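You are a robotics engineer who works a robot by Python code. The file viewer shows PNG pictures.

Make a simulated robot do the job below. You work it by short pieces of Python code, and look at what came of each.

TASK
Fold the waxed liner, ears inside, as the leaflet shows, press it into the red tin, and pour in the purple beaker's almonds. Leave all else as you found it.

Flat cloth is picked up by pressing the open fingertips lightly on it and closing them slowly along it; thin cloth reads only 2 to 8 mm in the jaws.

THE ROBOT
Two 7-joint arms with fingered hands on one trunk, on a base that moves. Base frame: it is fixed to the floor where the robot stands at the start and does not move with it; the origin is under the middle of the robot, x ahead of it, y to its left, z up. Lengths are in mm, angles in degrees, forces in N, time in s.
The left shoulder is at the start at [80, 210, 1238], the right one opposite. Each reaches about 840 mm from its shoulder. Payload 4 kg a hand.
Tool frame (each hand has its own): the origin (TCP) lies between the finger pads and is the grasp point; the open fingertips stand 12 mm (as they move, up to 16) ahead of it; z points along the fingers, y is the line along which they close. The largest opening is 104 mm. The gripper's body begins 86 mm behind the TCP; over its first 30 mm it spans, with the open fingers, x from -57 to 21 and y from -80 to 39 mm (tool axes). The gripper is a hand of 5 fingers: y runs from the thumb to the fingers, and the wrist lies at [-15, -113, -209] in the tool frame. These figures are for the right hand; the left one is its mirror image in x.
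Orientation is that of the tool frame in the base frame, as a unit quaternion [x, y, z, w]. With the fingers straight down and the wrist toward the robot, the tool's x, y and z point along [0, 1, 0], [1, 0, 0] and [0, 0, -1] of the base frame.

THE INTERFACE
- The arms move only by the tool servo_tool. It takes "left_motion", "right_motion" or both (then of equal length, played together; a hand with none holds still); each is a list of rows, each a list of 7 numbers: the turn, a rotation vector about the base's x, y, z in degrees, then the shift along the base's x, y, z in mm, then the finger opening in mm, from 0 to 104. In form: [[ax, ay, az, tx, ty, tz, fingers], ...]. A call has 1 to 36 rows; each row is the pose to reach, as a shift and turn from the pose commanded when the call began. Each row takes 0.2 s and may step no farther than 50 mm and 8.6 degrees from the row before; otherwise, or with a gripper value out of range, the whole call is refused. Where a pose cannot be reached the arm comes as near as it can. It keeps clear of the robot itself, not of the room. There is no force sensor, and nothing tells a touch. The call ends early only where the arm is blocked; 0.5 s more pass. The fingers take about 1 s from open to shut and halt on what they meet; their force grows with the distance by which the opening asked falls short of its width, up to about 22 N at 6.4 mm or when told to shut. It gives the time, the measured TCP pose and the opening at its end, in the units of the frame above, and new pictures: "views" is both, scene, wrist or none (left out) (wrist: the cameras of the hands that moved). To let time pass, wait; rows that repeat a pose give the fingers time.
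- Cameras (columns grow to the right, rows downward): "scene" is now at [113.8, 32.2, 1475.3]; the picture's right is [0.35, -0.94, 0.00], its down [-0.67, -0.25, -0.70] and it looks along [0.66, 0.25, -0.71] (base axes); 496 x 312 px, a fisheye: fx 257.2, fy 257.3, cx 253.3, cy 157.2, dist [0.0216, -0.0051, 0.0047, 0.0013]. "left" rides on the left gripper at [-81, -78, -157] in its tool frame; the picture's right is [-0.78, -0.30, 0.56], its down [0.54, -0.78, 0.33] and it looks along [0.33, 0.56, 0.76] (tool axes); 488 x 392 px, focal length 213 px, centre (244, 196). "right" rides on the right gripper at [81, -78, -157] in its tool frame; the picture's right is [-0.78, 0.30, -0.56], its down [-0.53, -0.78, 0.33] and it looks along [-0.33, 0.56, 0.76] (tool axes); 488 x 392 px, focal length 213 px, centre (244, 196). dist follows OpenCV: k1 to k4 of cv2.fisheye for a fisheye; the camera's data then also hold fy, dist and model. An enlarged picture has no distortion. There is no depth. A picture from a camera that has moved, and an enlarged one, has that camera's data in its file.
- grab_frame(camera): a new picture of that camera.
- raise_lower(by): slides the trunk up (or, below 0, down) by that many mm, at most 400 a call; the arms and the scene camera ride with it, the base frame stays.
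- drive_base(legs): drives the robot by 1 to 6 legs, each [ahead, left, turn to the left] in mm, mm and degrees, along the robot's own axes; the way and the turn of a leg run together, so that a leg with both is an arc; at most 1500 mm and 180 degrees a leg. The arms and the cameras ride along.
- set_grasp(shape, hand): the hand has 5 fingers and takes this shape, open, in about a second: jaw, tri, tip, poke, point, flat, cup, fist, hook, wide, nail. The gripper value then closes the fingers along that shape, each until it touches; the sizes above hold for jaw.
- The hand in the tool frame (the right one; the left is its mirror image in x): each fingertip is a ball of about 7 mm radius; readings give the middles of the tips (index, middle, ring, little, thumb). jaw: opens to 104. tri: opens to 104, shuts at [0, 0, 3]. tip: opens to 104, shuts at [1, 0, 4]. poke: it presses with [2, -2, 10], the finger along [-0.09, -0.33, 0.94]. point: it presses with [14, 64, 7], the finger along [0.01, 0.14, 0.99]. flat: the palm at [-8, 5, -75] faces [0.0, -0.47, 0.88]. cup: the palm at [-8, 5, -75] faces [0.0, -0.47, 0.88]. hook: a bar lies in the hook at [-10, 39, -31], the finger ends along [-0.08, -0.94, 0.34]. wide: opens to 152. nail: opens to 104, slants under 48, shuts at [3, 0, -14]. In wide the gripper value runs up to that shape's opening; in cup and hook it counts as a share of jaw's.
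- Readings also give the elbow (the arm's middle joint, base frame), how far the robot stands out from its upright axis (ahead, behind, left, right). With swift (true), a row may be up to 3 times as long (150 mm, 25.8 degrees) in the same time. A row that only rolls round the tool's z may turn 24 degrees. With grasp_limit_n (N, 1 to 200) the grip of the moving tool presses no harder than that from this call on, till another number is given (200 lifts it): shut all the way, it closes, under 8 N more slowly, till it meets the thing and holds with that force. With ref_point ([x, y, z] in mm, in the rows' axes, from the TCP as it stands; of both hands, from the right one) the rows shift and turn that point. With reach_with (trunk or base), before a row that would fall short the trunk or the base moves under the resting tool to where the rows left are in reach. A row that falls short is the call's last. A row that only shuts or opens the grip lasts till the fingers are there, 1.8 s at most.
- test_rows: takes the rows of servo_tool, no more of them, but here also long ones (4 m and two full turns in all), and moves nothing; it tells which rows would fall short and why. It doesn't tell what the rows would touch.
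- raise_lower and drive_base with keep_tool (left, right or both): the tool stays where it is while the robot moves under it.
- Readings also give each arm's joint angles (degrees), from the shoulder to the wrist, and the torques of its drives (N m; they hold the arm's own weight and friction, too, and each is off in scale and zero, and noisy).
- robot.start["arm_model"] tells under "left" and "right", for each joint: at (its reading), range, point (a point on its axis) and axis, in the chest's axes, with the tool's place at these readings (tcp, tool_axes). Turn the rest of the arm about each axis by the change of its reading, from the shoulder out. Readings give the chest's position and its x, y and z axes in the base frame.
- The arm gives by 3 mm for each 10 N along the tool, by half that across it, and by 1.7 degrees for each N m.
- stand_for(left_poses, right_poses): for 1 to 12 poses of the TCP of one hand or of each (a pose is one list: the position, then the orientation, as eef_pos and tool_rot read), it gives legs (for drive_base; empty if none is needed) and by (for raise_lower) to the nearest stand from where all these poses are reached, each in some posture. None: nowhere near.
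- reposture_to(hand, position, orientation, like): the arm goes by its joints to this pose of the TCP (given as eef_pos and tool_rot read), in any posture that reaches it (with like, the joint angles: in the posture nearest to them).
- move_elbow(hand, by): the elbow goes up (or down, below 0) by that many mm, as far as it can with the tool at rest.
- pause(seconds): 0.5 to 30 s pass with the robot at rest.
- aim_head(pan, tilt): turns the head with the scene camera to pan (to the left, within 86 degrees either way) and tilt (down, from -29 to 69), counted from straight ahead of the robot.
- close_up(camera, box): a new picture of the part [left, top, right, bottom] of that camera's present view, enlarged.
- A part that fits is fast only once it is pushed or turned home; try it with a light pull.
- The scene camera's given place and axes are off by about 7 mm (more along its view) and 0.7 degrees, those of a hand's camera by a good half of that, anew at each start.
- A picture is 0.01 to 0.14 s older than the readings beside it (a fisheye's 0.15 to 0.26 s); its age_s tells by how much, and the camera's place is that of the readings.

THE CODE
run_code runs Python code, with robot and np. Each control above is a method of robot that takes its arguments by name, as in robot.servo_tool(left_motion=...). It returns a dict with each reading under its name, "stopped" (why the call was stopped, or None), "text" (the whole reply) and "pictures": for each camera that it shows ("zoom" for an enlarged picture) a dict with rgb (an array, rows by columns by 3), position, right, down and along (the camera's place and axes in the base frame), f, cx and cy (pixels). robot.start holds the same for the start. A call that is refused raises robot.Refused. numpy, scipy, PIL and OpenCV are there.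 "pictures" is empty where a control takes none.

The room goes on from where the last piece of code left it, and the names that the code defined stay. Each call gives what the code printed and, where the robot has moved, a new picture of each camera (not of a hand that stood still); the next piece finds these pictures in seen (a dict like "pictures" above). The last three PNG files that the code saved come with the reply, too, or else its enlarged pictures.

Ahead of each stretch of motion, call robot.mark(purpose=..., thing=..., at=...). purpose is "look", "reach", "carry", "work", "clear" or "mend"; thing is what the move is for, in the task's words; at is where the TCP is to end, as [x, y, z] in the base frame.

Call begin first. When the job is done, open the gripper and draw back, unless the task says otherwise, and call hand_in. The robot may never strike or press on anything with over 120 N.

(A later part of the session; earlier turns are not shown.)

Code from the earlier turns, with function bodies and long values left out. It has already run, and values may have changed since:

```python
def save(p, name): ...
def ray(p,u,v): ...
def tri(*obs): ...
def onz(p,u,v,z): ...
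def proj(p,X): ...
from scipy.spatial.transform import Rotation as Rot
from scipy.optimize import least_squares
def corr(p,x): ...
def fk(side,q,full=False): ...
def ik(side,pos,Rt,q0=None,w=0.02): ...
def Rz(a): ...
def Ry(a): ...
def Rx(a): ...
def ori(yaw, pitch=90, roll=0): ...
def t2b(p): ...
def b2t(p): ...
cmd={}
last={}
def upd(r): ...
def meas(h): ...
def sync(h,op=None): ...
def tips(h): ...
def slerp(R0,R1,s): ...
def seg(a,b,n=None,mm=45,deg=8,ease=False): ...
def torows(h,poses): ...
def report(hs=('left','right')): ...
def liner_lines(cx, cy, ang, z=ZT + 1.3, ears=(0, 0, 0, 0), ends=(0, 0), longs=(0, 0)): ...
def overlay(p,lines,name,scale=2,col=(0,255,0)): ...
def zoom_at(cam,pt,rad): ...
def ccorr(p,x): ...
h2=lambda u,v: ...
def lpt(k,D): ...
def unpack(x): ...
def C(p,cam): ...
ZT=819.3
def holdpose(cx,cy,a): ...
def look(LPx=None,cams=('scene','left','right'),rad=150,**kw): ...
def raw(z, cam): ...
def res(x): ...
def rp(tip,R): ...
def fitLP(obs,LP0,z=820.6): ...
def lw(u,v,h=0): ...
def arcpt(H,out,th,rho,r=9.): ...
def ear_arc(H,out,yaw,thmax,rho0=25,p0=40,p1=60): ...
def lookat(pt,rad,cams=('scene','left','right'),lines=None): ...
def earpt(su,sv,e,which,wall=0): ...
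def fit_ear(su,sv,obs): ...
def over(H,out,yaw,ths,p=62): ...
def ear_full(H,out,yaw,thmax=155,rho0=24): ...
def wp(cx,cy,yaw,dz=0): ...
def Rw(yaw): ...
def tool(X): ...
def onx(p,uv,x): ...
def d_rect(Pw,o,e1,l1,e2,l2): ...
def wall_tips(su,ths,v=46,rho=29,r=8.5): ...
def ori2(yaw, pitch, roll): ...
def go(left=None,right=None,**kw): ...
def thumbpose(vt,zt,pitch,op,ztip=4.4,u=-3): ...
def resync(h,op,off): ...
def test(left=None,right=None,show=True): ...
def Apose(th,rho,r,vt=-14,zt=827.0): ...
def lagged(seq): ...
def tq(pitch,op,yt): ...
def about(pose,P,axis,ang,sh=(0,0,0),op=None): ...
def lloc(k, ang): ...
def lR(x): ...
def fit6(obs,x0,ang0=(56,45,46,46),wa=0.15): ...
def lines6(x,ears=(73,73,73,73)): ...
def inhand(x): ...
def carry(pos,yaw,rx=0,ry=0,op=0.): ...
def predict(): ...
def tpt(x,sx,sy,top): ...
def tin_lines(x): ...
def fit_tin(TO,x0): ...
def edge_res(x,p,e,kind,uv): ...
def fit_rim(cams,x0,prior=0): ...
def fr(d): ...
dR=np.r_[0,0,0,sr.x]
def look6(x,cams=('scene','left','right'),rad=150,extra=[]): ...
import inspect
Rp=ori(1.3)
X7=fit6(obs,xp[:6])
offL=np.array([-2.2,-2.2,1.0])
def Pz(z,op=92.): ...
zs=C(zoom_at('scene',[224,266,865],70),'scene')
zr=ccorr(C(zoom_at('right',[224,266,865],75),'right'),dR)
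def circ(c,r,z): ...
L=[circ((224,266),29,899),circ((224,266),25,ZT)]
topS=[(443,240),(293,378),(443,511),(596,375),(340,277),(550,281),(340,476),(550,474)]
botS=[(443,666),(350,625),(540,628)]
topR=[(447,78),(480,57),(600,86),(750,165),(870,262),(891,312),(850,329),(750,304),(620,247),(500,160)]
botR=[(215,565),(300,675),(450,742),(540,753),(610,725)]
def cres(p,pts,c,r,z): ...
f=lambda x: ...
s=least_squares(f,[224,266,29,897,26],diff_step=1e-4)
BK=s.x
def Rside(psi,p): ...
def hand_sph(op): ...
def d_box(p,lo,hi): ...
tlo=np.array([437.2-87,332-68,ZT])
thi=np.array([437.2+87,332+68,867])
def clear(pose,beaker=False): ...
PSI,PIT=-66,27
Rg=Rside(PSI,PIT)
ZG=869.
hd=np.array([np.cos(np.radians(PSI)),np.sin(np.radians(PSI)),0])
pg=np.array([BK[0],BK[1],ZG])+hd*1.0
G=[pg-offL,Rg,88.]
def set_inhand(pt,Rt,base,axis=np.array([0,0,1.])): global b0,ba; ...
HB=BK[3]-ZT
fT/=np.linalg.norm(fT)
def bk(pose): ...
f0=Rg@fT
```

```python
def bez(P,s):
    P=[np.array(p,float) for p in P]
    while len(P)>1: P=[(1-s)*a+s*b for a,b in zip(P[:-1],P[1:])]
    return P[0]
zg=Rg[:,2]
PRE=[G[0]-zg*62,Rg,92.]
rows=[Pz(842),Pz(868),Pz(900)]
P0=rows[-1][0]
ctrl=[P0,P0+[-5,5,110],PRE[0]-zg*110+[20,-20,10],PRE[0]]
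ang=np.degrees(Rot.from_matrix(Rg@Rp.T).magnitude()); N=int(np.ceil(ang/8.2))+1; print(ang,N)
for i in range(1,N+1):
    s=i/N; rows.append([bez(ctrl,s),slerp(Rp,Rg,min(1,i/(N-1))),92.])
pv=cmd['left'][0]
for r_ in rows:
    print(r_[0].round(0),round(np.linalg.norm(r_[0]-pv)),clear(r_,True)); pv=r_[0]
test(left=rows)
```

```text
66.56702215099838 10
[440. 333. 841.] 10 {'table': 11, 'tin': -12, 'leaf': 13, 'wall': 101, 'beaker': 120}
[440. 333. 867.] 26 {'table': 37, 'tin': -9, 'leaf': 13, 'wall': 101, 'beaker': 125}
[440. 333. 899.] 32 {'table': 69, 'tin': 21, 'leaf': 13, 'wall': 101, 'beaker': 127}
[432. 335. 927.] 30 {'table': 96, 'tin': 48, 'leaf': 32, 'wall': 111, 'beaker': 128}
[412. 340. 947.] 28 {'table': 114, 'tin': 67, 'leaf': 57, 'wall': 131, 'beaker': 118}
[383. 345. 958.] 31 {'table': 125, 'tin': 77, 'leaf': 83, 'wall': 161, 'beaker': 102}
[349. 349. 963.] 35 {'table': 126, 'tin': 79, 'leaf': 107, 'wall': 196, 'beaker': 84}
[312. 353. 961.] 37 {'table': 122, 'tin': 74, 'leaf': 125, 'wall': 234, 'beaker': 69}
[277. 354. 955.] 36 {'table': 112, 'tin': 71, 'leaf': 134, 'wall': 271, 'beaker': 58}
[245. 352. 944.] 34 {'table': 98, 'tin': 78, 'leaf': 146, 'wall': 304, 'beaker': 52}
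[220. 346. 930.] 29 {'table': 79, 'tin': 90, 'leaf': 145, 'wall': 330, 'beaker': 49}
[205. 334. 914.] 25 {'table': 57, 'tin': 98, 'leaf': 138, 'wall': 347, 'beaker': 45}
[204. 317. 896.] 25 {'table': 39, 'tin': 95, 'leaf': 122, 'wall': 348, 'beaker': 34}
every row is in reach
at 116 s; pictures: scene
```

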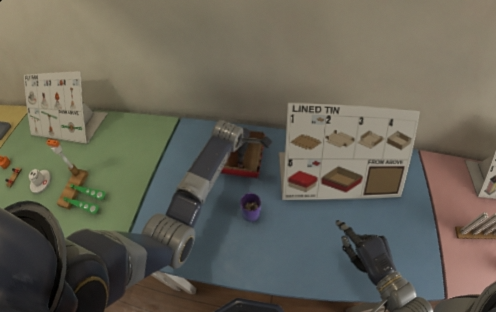

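```python
robot.mark(purpose='reach',thing="purple beaker",at=t2b(G[0]).tolist())
r=go(left=rows,views='none')
xq=X7.copy(); xq[2]=825; xq[6:]=87
zs=C(zoom_at('scene',[437,332,845],115),'scene'); overlay(zs,[],'a.png')
zl=C(zoom_at('left',[223,265,865],70),'left'); overlay(zl,[circ(BK,BK[2],BK[3]),circ(BK,BK[4],ZT)],'b.png')
zr=ccorr(C(zoom_at('right',[437,332,850],120),'right'),dR); overlay(zr,[],'c.png')
```

```text
t 119.2
left pos [199.2 317.3 896.7] err [-4.4  0.3  0.6] rot err [ 0.1  0.  -0.1] open 91.1 q [7.8, -24.7, 4.0, 100.3, 75.3, -36.3, -12.6] tau [0.24, -0.38, -0.38, 7.26, 0.73, 0.06, -0.04]
   tips [[249.8, 333.0, 899.9], [246.6, 340.5, 885.3], [243.2, 350.3, 872.2], [233.4, 369.9, 866.2], [151.0, 293.3, 895.6]]
at 119 s; pictures: scene, left, a.png, b.png, c.png
```

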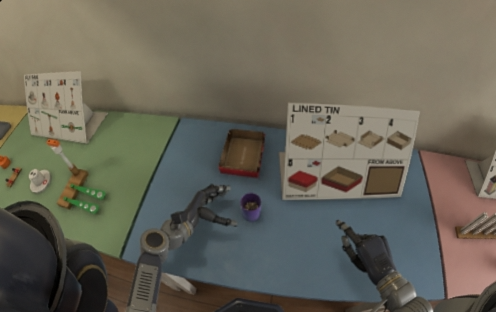

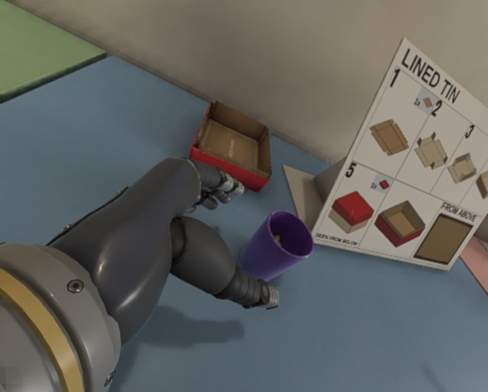

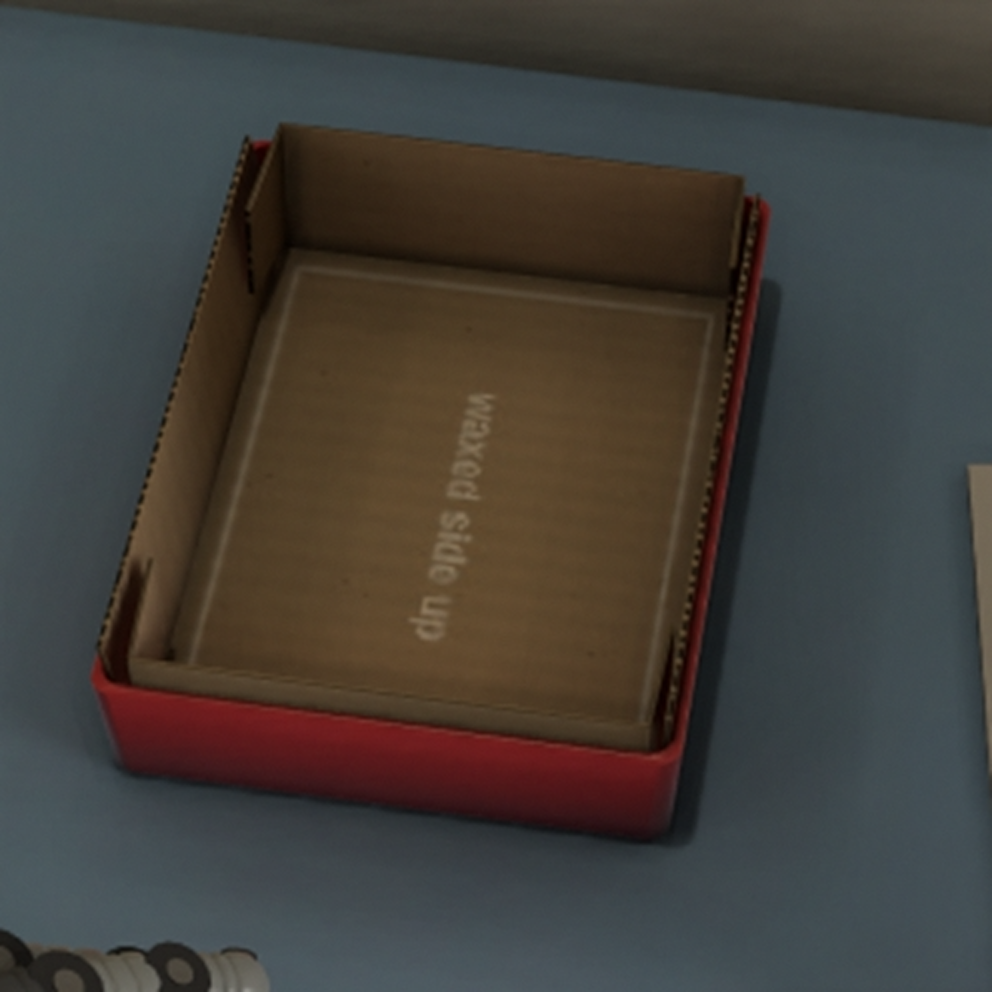

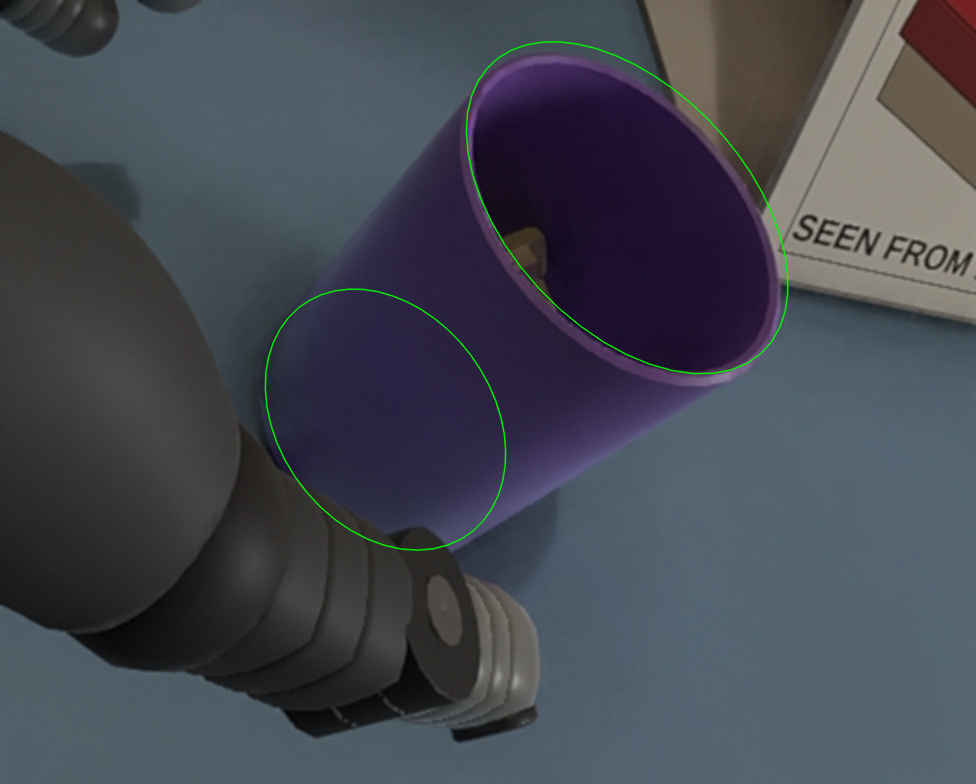

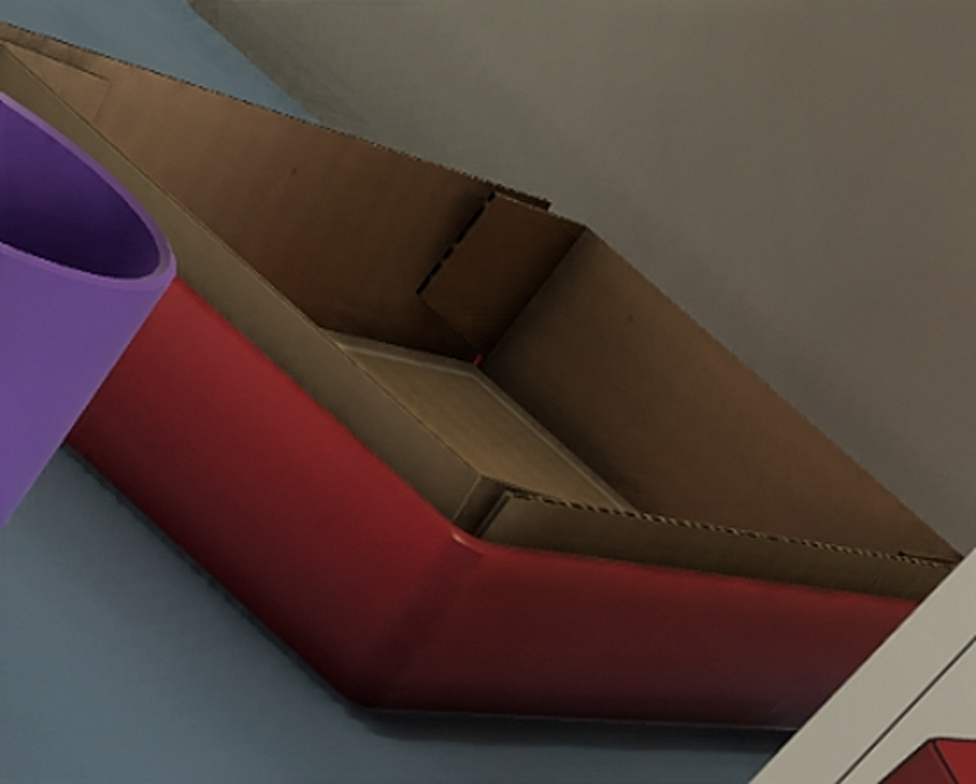

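```python
zl2=C(zoom_at('left',[437,332,845],115),'left'); overlay(zl2,[],'a.png')
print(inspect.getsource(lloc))
for nm,uv in (('far L',(280,124)),('far R',(744,177)),('near L',(131,657)),('near R',(652,722))):
    print(nm,onz(zs,h2(*uv),865) if True else 0)
```

```text
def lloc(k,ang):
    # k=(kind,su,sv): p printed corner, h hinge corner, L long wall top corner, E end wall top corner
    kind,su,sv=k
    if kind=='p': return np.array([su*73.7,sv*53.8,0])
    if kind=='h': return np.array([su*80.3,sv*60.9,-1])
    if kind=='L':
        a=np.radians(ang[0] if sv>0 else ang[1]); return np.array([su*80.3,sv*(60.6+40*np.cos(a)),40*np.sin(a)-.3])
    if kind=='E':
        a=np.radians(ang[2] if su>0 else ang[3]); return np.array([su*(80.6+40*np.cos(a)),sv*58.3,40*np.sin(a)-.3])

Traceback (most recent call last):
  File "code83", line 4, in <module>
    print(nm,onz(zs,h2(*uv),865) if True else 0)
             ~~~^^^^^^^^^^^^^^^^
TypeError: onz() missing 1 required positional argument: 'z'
at 119 s; pictures: a.png
```

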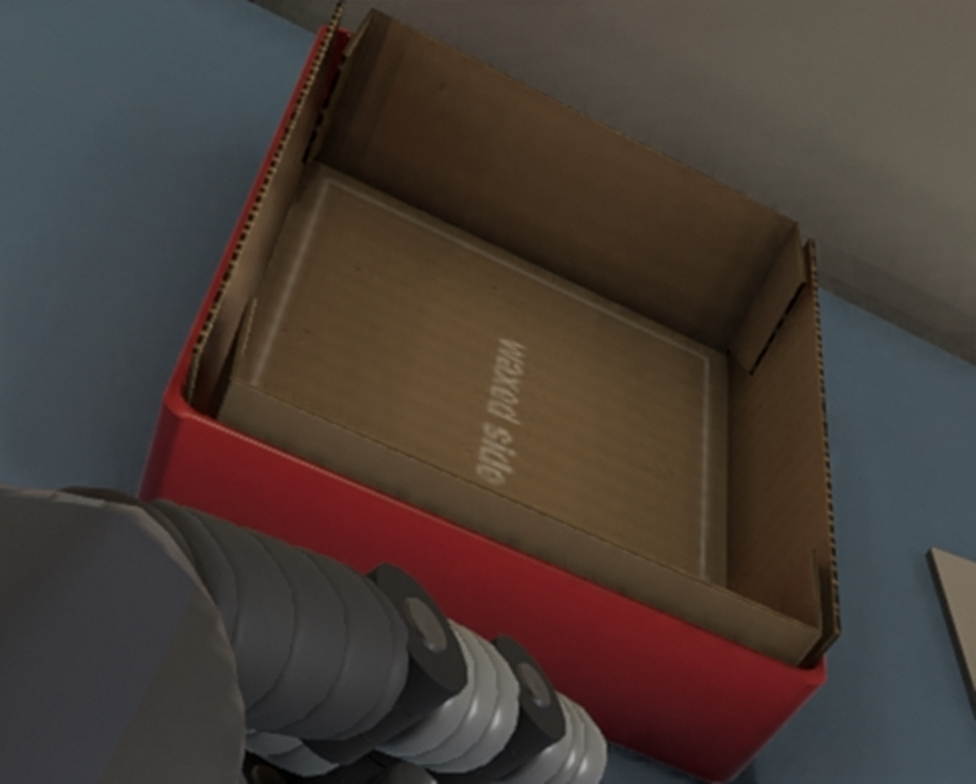

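```python
obs=[(zs,{('p',-1,-1):(299,265),('p',-1,1):(712,314),('E',-1,-1):(280,124),('E',-1,1):(744,177),('E',1,-1):(131,657),('E',1,1):(652,722),('L',-1,-1):(248,138),('L',-1,1):(759,195),('L',1,-1):(98,648)}),
     (zl2,{('p',-1,-1):(332,181),('p',-1,1):(708,360),('E',-1,-1):(372,9),('E',-1,1):(798,223),('E',1,-1):(232,378),('E',1,1):(820,630),('L',-1,1):(812,241),('L',1,1):(838,632),('L',1,-1):(195,358)})]
X8=fit6(obs,xq[:6],ang0=(87,87,87,87))
for o in obs: fit6([o],xq[:6],ang0=(87,87,87,87))
```

```text
pose [ 439.   330.8  821.3 -178.5   -0.     0.3] walls B,A,+u,-u [86.1 81.8 88.2 82.7] rms 1.27
pose [ 436.   330.6  825.6 -178.4   -0.2   -0. ] walls B,A,+u,-u [86.7 82.2 88.5 83.1] rms 0.59
pose [ 435.5  330.8  822.7 -178.6    0.1    0.1] walls B,A,+u,-u [87.2 83.2 87.9 83. ] rms 0.65
at 119 s; pictures: none, as the robot has not moved
```

```python
offL=np.array([-4.4,0.3,0.6])
G=[pg-offL,Rg,80.]
c=cmd['left']
rows=[[c[0]+(G[0]-c[0])*s,Rg,op] for s,op in ((.35,90.),(.7,86.),(.92,82.),(1,78.))]
rows+=[[G[0],Rg,40.]]
assert test(left=rows)
robot.mark(purpose='reach',thing="purple beaker",at=t2b(G[0]).tolist())
r=go(left=rows,grasp_limit_n=14,views='none')
L=[circ(BK,BK[2],BK[3]),circ(BK,BK[4],ZT)]
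zs=C(zoom_at('scene',[224,266,865],80),'scene'); overlay(zs,L,'a.png')
zl=C(zoom_at('left',[223,265,865],70),'left'); overlay(zl,L,'b.png')
zr=ccorr(C(zoom_at('right',[224,266,865],85),'right'),dR); overlay(zr,L,'c.png')
```

```text
every row is in reach
t 121.7
left pos [224.2 265.  868.3] err [-4.   1.  -0.1] rot err [ 0.   0.1 -0. ] open 49.0 q [6.3, -19.8, -6.2, 92.2, 74.9, -24.2, -12.8] tau [0.18, 0.74, -1.05, 6.9, 0.69, 0.1, -0.11]
   tips [[256.1, 272.6, 871.3], [253.5, 280.7, 856.7], [245.8, 289.7, 842.8], [238.1, 304.6, 835.3], [197.9, 249.7, 868.8]]
at 122 s; pictures: scene, left, a.png, b.png, c.png
```

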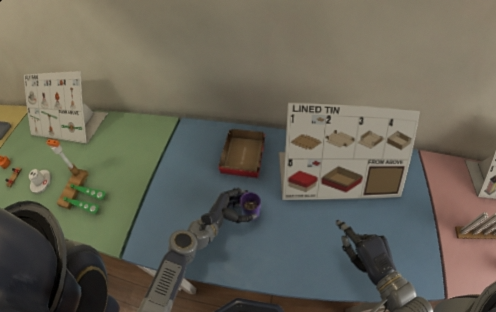

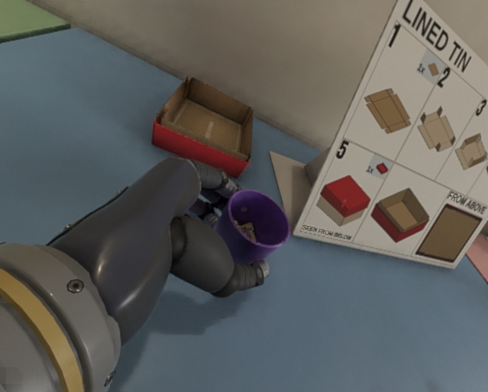

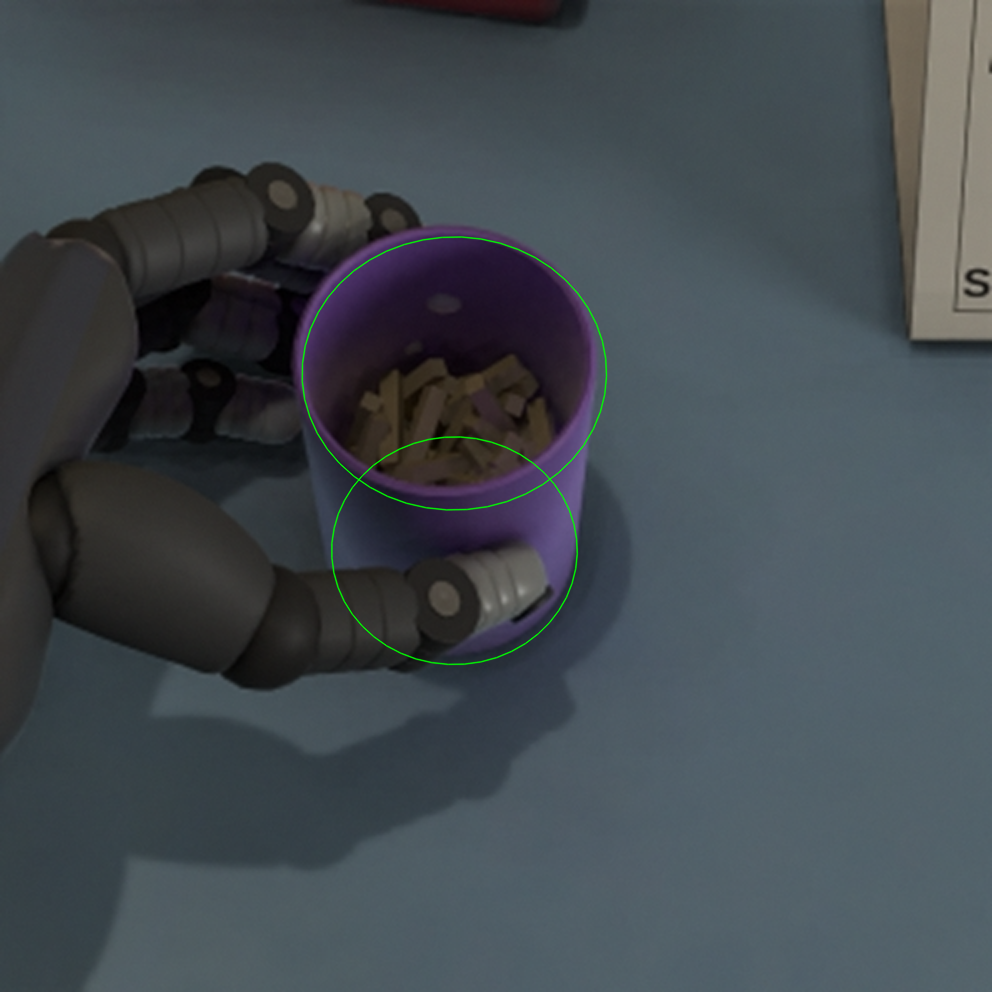

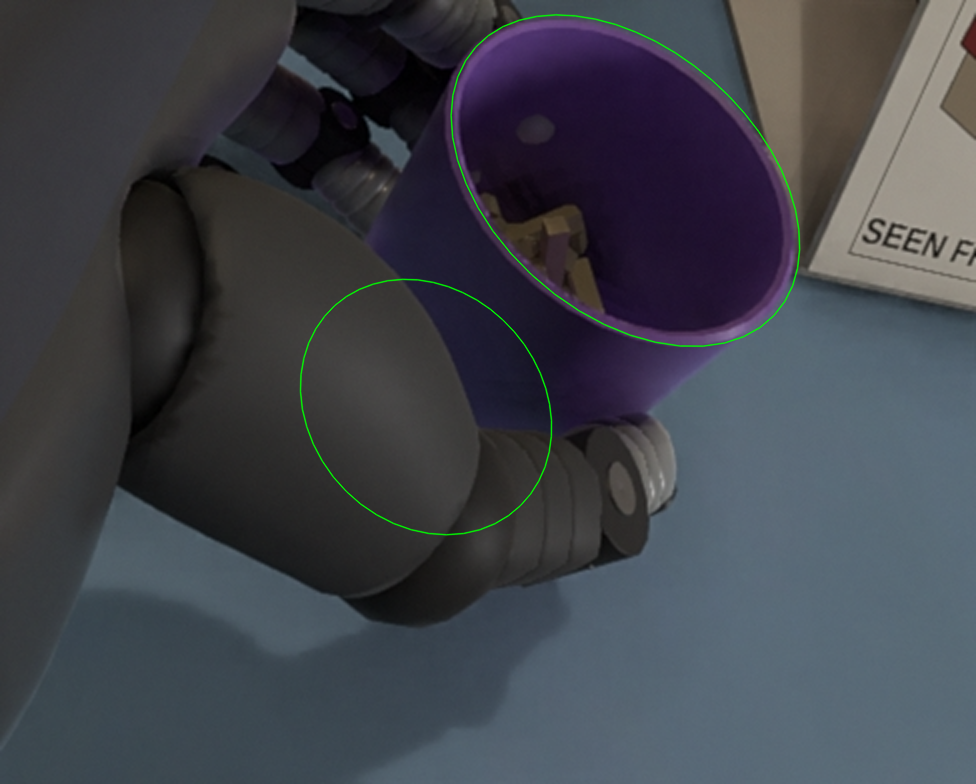

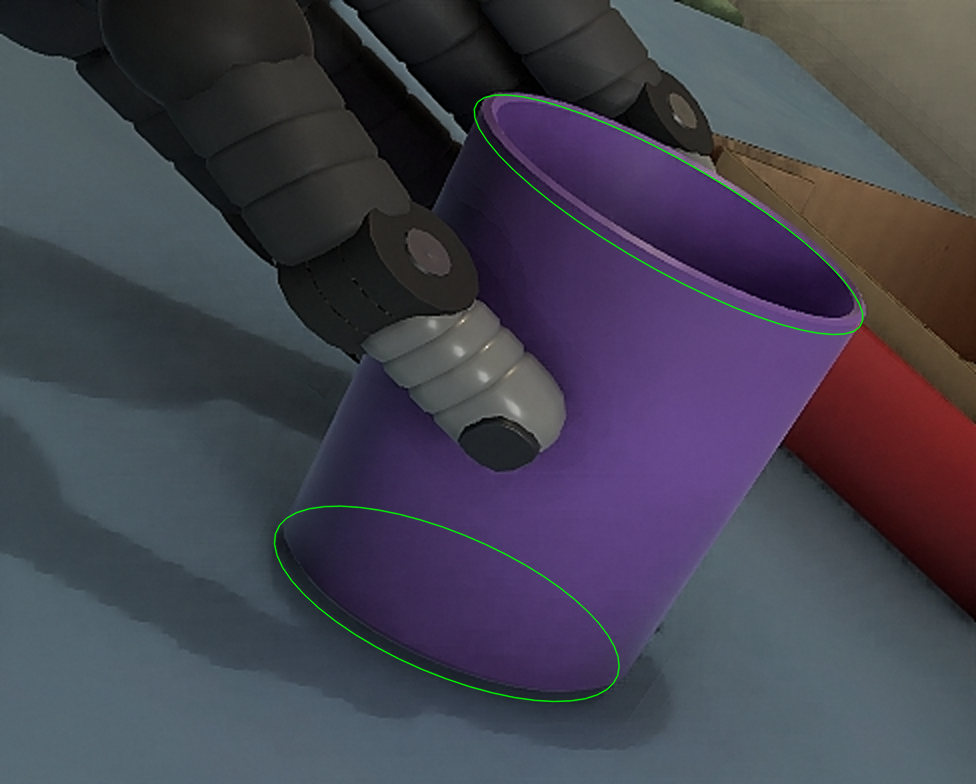

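```python
pm,Rm=meas('left'); set_inhand(pm,Rm,[225.3,267,ZT+0.3])
offG=pm-cmd['left'][0]; Gc=[cmd['left'][0].copy(),Rg,40.]
offL=np.array([-2.5,0,1.0])
def pourpose(ph,lip,extra=0):
    R=Rot.from_rotvec(f0*np.radians(ph)).as_matrix()@Rg
    k=bk([-offL,R,40.]); return [np.array(lip,float)-k['lip']-offL,R,40.]
PH=[56,64,72,80,88,95,101,106,111,116,121,126,131,137,143,149,155]
LZ=lambda ph: np.interp(ph,[50,65,80,95,110,125,155],[934,917,900,887,877,872,871])
LX=lambda ph: np.interp(ph,[56,64,72,80,88,95,110,155],[415,432,443,449,452,453,453,453])
LY=lambda ph: np.interp(ph,[56,72,88,110,155],[326,335,339,339,334])
pour=[pourpose(ph,[LX(ph),LY(ph),LZ(ph)]) for ph in PH]
lift=[[Gc[0]+[0,0,dz],Rg,40.] for dz in (6,22)]
P0=lift[-1][0]; P3=pour[0][0]
ctrl=[P0,P0+[5,2,62],P3-[95,38,-12],P3]
N=9; car=[]
for i in range(1,N):
    s=i/N; ph=max(0,56-8*(N-i)); car.append([bez(ctrl,s),Rot.from_rotvec(f0*np.radians(ph)).as_matrix()@Rg,40.])
rows=lift+car+pour
def bclear(pose):
    k=bk(pose); a=k['a']; e1=np.cross(a,[0,1,0.3]); e1/=np.linalg.norm(e1); e2=np.cross(a,e1)
    an=np.linspace(0,2*np.pi,24); P=np.array([k['b']+a*HB*t+(BK[4]+(BK[2]-BK[4])*t)*(np.cos(q)*e1+np.sin(q)*e2) for t in (0,.5,1) for q in an])
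    return round(d_box(P,tlo,thi).min())
pv=cmd['left'][0]
for r_ in rows:
    k=bk(r_); print(r_[0].round(0),round(np.linalg.norm(r_[0]-pv)),'tilt',round(k['tilt']),'lip',k['lip'].round(0),bclear(r_),clear([r_[0],r_[1],50])); pv=r_[0]
print(len(rows)); test(left=rows)
```

```text
[228. 264. 874.] 6 tilt 0 lip [198. 270. 905.] 96 {'table': 18, 'tin': 85, 'leaf': 64, 'wall': 343}
[228. 264. 890.] 16 tilt 0 lip [198. 270. 921.] 97 {'table': 34, 'tin': 89, 'leaf': 64, 'wall': 343}
[234. 266. 908.] 19 tilt 0 lip [204. 273. 939.] 92 {'table': 52, 'tin': 87, 'leaf': 64, 'wall': 338}
[247. 272. 922.] 19 tilt 0 lip [217. 278. 952.] 80 {'table': 65, 'tin': 79, 'leaf': 67, 'wall': 325}
[266. 280. 931.] 22 tilt 8 lip [244. 256. 957.] 60 {'table': 80, 'tin': 67, 'leaf': 70, 'wall': 306}
[290. 290. 936.] 27 tilt 15 lip [266. 264. 958.] 40 {'table': 92, 'tin': 56, 'leaf': 69, 'wall': 282}
[318. 301. 939.] 30 tilt 23 lip [292. 274. 956.] 27 {'table': 99, 'tin': 55, 'leaf': 78, 'wall': 254}
[348. 314. 939.] 33 tilt 30 lip [321. 286. 951.] 19 {'table': 96, 'tin': 57, 'leaf': 93, 'wall': 222}
[381. 327. 937.] 35 tilt 38 lip [352. 298. 944.] 18 {'table': 91, 'tin': 44, 'leaf': 108, 'wall': 189}
[414. 340. 934.] 36 tilt 45 lip [383. 312. 936.] 17 {'table': 86, 'tin': 38, 'leaf': 119, 'wall': 155}
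[446. 353. 930.] 35 tilt 52 lip [415. 326. 927.] 16 {'table': 80, 'tin': 33, 'leaf': 129, 'wall': 122}
[463. 357. 926.] 18 tilt 60 lip [432. 330. 918.] 15 {'table': 75, 'tin': 27, 'leaf': 129, 'wall': 105}
[474. 359. 921.] 12 tilt 67 lip [443. 335. 909.] 15 {'table': 70, 'tin': 22, 'leaf': 128, 'wall': 95}
[479. 359. 917.] 7 tilt 74 lip [449. 337. 900.] 15 {'table': 66, 'tin': 18, 'leaf': 125, 'wall': 91}
[481. 359. 914.] 3 tilt 81 lip [452. 339. 893.] 18 {'table': 63, 'tin': 16, 'leaf': 122, 'wall': 91}
[480. 356. 912.] 4 tilt 88 lip [453. 339. 887.] 20 {'table': 61, 'tin': 14, 'leaf': 116, 'wall': 93}
[479. 354. 910.] 3 tilt 93 lip [453. 339. 883.] 16 {'table': 61, 'tin': 13, 'leaf': 111, 'wall': 96}
[477. 352. 909.] 3 tilt 97 lip [453. 339. 880.] 13 {'table': 61, 'tin': 13, 'leaf': 107, 'wall': 100}
[476. 350. 908.] 3 tilt 101 lip [453. 339. 877.] 10 {'table': 61, 'tin': 13, 'leaf': 102, 'wall': 103}
[474. 348. 908.] 3 tilt 106 lip [453. 338. 875.] 8 {'table': 62, 'tin': 15, 'leaf': 97, 'wall': 107}
[472. 346. 908.] 3 tilt 110 lip [453. 338. 873.] 7 {'table': 61, 'tin': 16, 'leaf': 93, 'wall': 110}
[470. 344. 907.] 3 tilt 114 lip [453. 337. 872.] 5 {'table': 56, 'tin': 18, 'leaf': 89, 'wall': 115}
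[468. 342. 908.] 3 tilt 117 lip [453. 337. 872.] 5 {'table': 51, 'tin': 20, 'leaf': 86, 'wall': 119}
[465. 340. 909.] 3 tilt 122 lip [453. 336. 872.] 5 {'table': 47, 'tin': 24, 'leaf': 83, 'wall': 124}
[463. 338. 910.] 3 tilt 126 lip [453. 335. 871.] 5 {'table': 43, 'tin': 27, 'leaf': 80, 'wall': 129}
[460. 337. 910.] 3 tilt 130 lip [453. 335. 871.] 4 {'table': 39, 'tin': 30, 'leaf': 79, 'wall': 134}
[458. 336. 910.] 2 tilt 133 lip [453. 334. 871.] 4 {'table': 37, 'tin': 30, 'leaf': 78, 'wall': 139}
27
every row is in reach
at 122 s; pictures: scene
```

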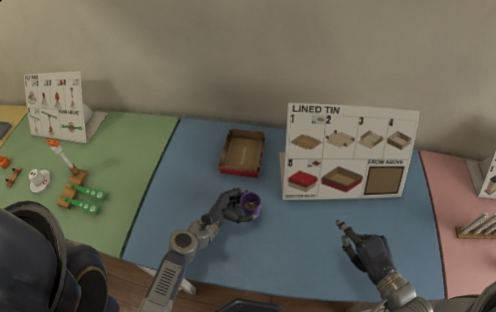

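```python
robot.mark(purpose='carry',thing="purple beaker (to the lined tin)",at=t2b(rows[14][0]).tolist())
ROWS=rows
r=go(left=ROWS[:15],views='none')
def bklines():
    p,R=meas('left'); k=bk([p-offL,R,40]); a=k['a']; e1=np.cross(a,[0,1,0.3]); e1/=np.linalg.norm(e1); e2=np.cross(a,e1); an=np.linspace(0,2*np.pi,49)
    print('tilt',k['tilt'],'lip',k['lip'])
    return [[k['top']+BK[2]*(np.cos(q)*e1+np.sin(q)*e2) for q in an],[k['b']+BK[4]*(np.cos(q)*e1+np.sin(q)*e2) for q in an]]
def lookpour(lines=True):
    L=bklines() if lines else []
    overlay(C(zoom_at('scene',[445,335,865],120),'scene'),L,'a.png')
    overlay(C(zoom_at('left',[445,335,870],110),'left'),L,'b.png')
    overlay(ccorr(C(zoom_at('right',[445,335,885],110),'right'),dR),L,'c.png')
lookpour()
```

```text
t 125.5
left pos [478.4 358.5 916.8] err [-2.4 -0.1  2.4] rot err [-0.1 -0.   0.2] open 48.5 q [11.0, 30.1, 0.0, 50.3, 84.4, -43.8, -104.6] tau [-0.19, 10.88, -0.25, 7.06, 1.08, 0.05, -0.05]
   tips [[494.6, 335.5, 933.8], [505.2, 347.9, 937.6], [510.2, 365.4, 942.7], [510.2, 381.3, 952.4], [463.2, 372.9, 894.6]]
tilt 81.46807761470434 lip [452.2 338.8 894.5]
at 126 s; pictures: scene, left, a.png, b.png, c.png
```

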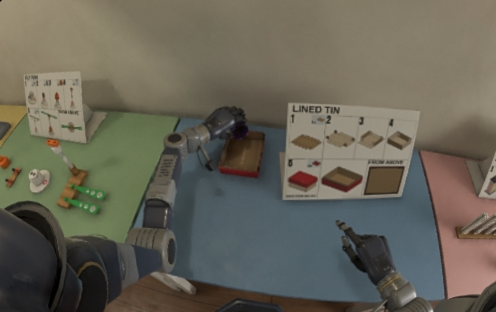

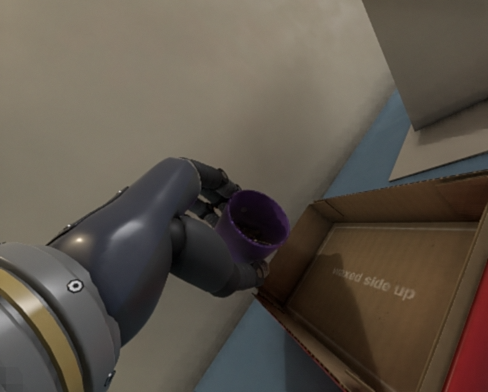

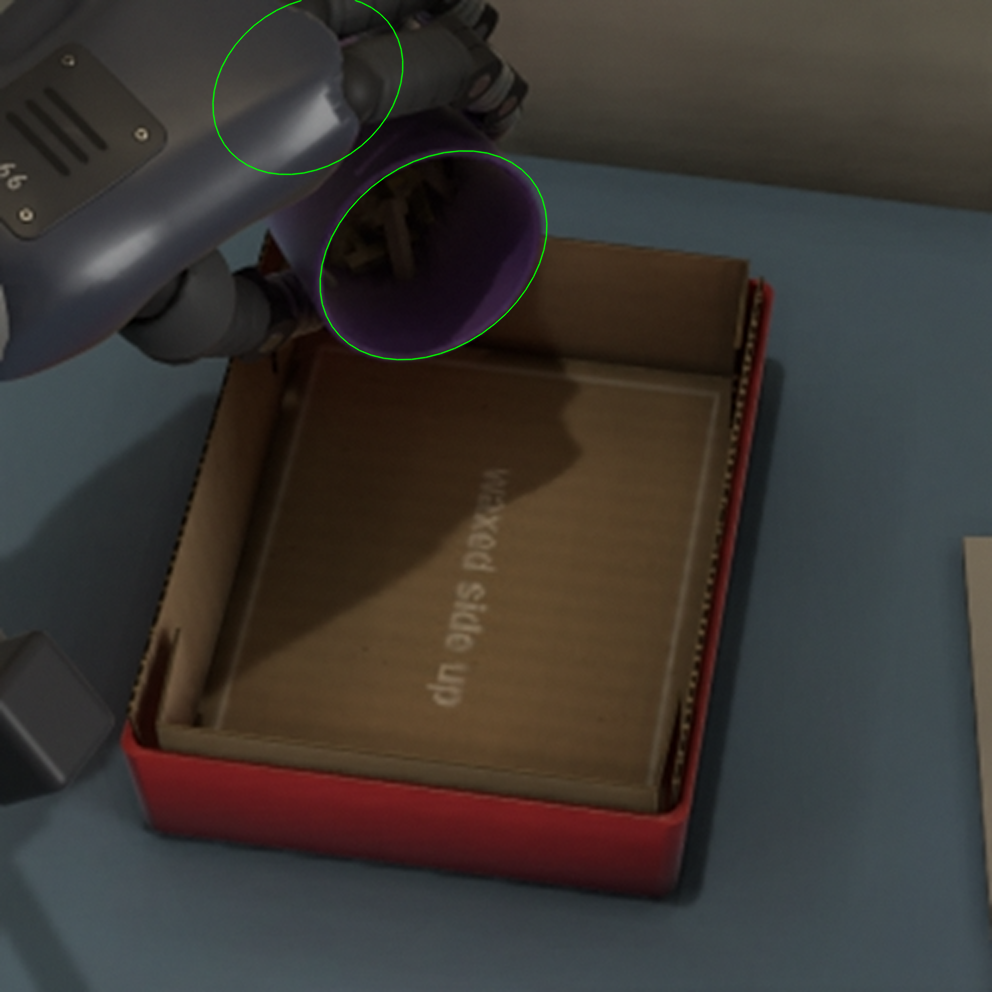

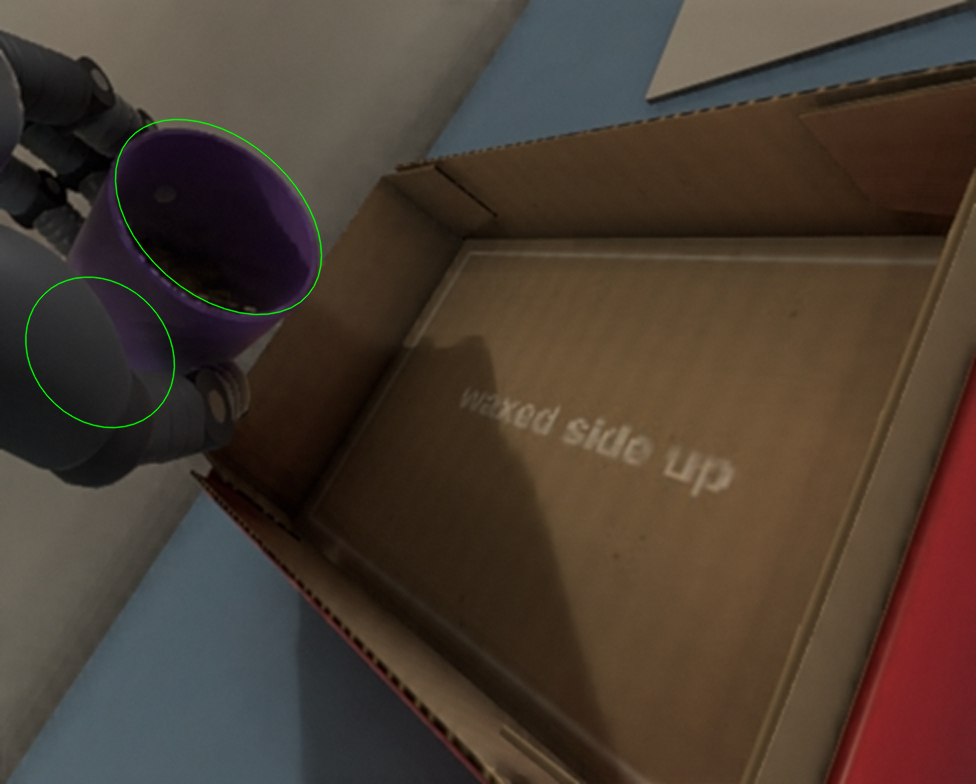

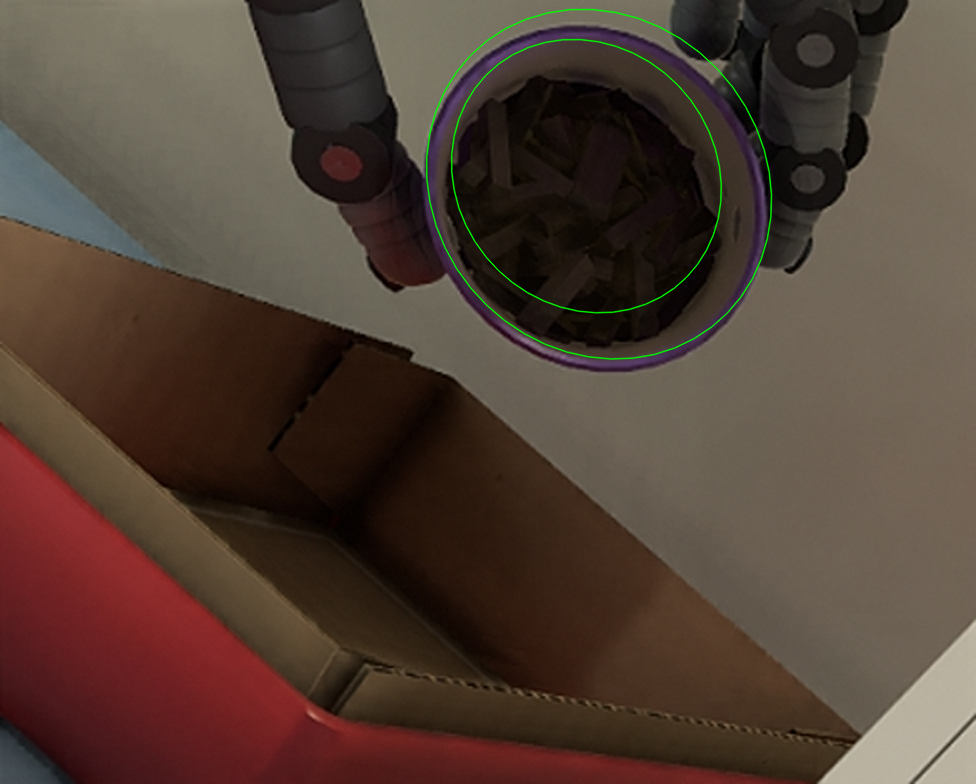

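```python
PH2=[94,99,104,108,112,116,119.5,123,126.5,130,133.5,137,141,145,149,153]
rows=[pourpose(ph,[LX(ph),LY(ph),LZ(ph)-2]) for ph in PH2]
assert test(left=rows)
robot.mark(purpose='work',thing="purple beaker's almonds (pour into the liner)",at=t2b(rows[-1][0]).tolist())
r=go(left=rows,views='none')
bklines(); lookpour(False)
```

```text
every row is in reach
t 129.2
left pos [456.9 336.1 908.2] err [-1.8  0.2  0.1] rot err [-0.1 -0.  -0.3] open 48.5 q [12.3, 25.3, -6.5, 55.9, 81.7, -49.6, -164.0] tau [0.68, 9.35, 0.11, 6.64, 1.12, -0.05, 0.06]
   tips [[456.4, 303.5, 903.7], [462.8, 302.8, 919.1], [464.7, 307.9, 935.8], [459.5, 311.2, 954.8], [460.9, 365.9, 903.6]]
tilt 131.98852933603402 lip [453.7 334.4 868.2]
at 129 s; pictures: scene, left, a.png, b.png, c.png
```

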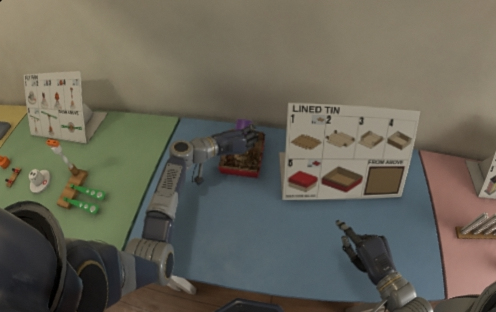

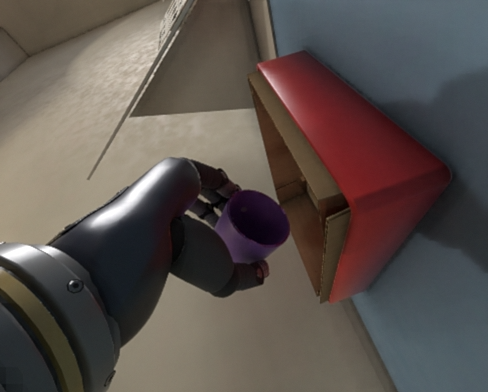

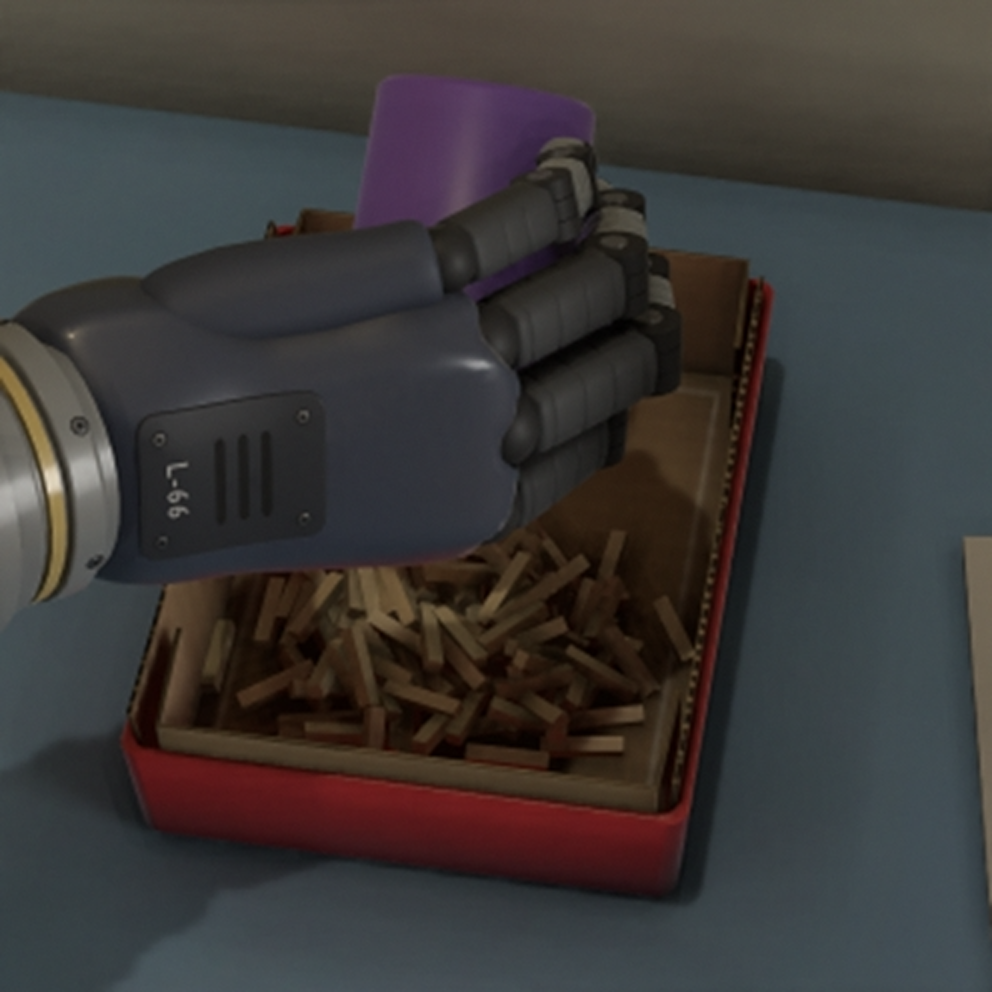

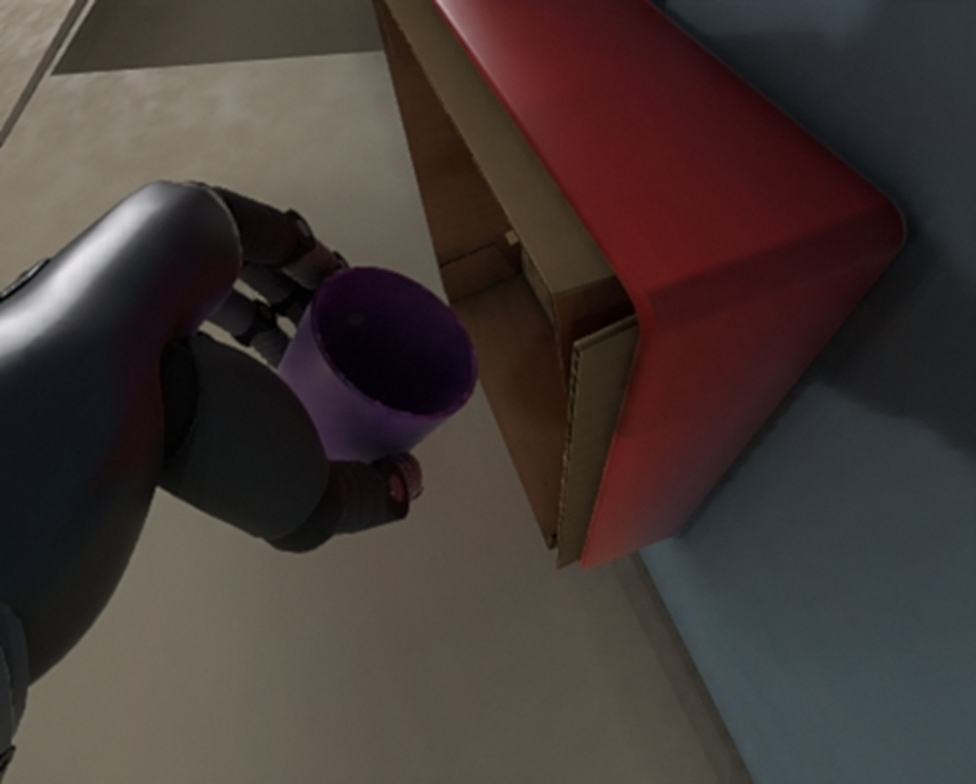

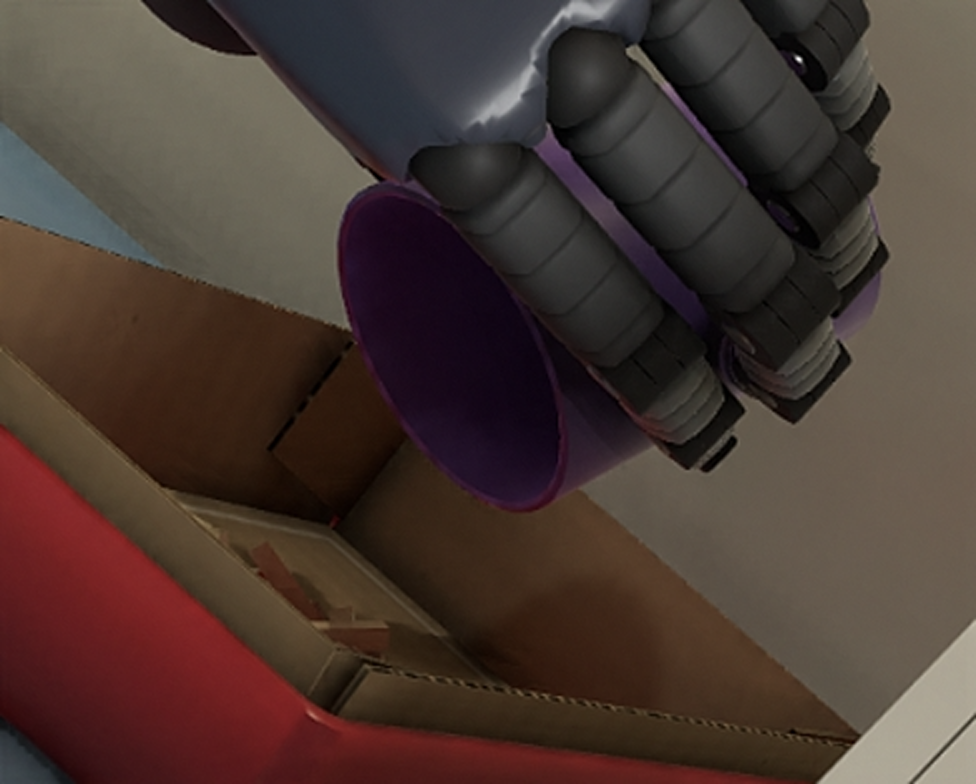

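```python
rows=[pourpose(ph,[LX(ph),LY(ph),LZ(ph)+min(6,(153-ph)*.3)]) for ph in (146,138,130,122,114,106,98,90)]
assert test(left=rows)
robot.mark(purpose='carry',thing="purple beaker (turn upright and take back)",at=t2b(Gc[0]).tolist())
r=go(left=rows,views='none')
bklines()
def bright(p,g=0.55):
    q=dict(p); q['rgb']=(255*(p['rgb']/255.)**g).astype(np.uint8); return q
overlay(bright(zoom_at('right',[462,345,925],55)),[],'a.png')
overlay(bright(zoom_at('scene',[437,332,850],150),.75),[],'b.png')
overlay(bright(robot.grab_frame(camera='left')['pictures']['left'],.75),[],'c.png')
```

```text
every row is in reach
t 131.5
left pos [478.4 358.  922.7] err [-2.3  0.   3.1] rot err [0.2 0.2 0.1] open 48.5 q [11.4, 30.0, -1.0, 51.7, 83.5, -43.9, -104.9] tau [0.31, 9.86, -0.07, 7.4, 1.1, 0.09, -0.05]
   tips [[494.0, 334.2, 939.3], [504.7, 346.3, 943.6], [509.1, 362.7, 948.2], [510.0, 379.2, 959.5], [463.7, 373.2, 900.7]]
tilt 83.24365168378814 lip [452.5 339.  899.4]
at 131 s; pictures: scene, left, a.png, b.png, c.png
```

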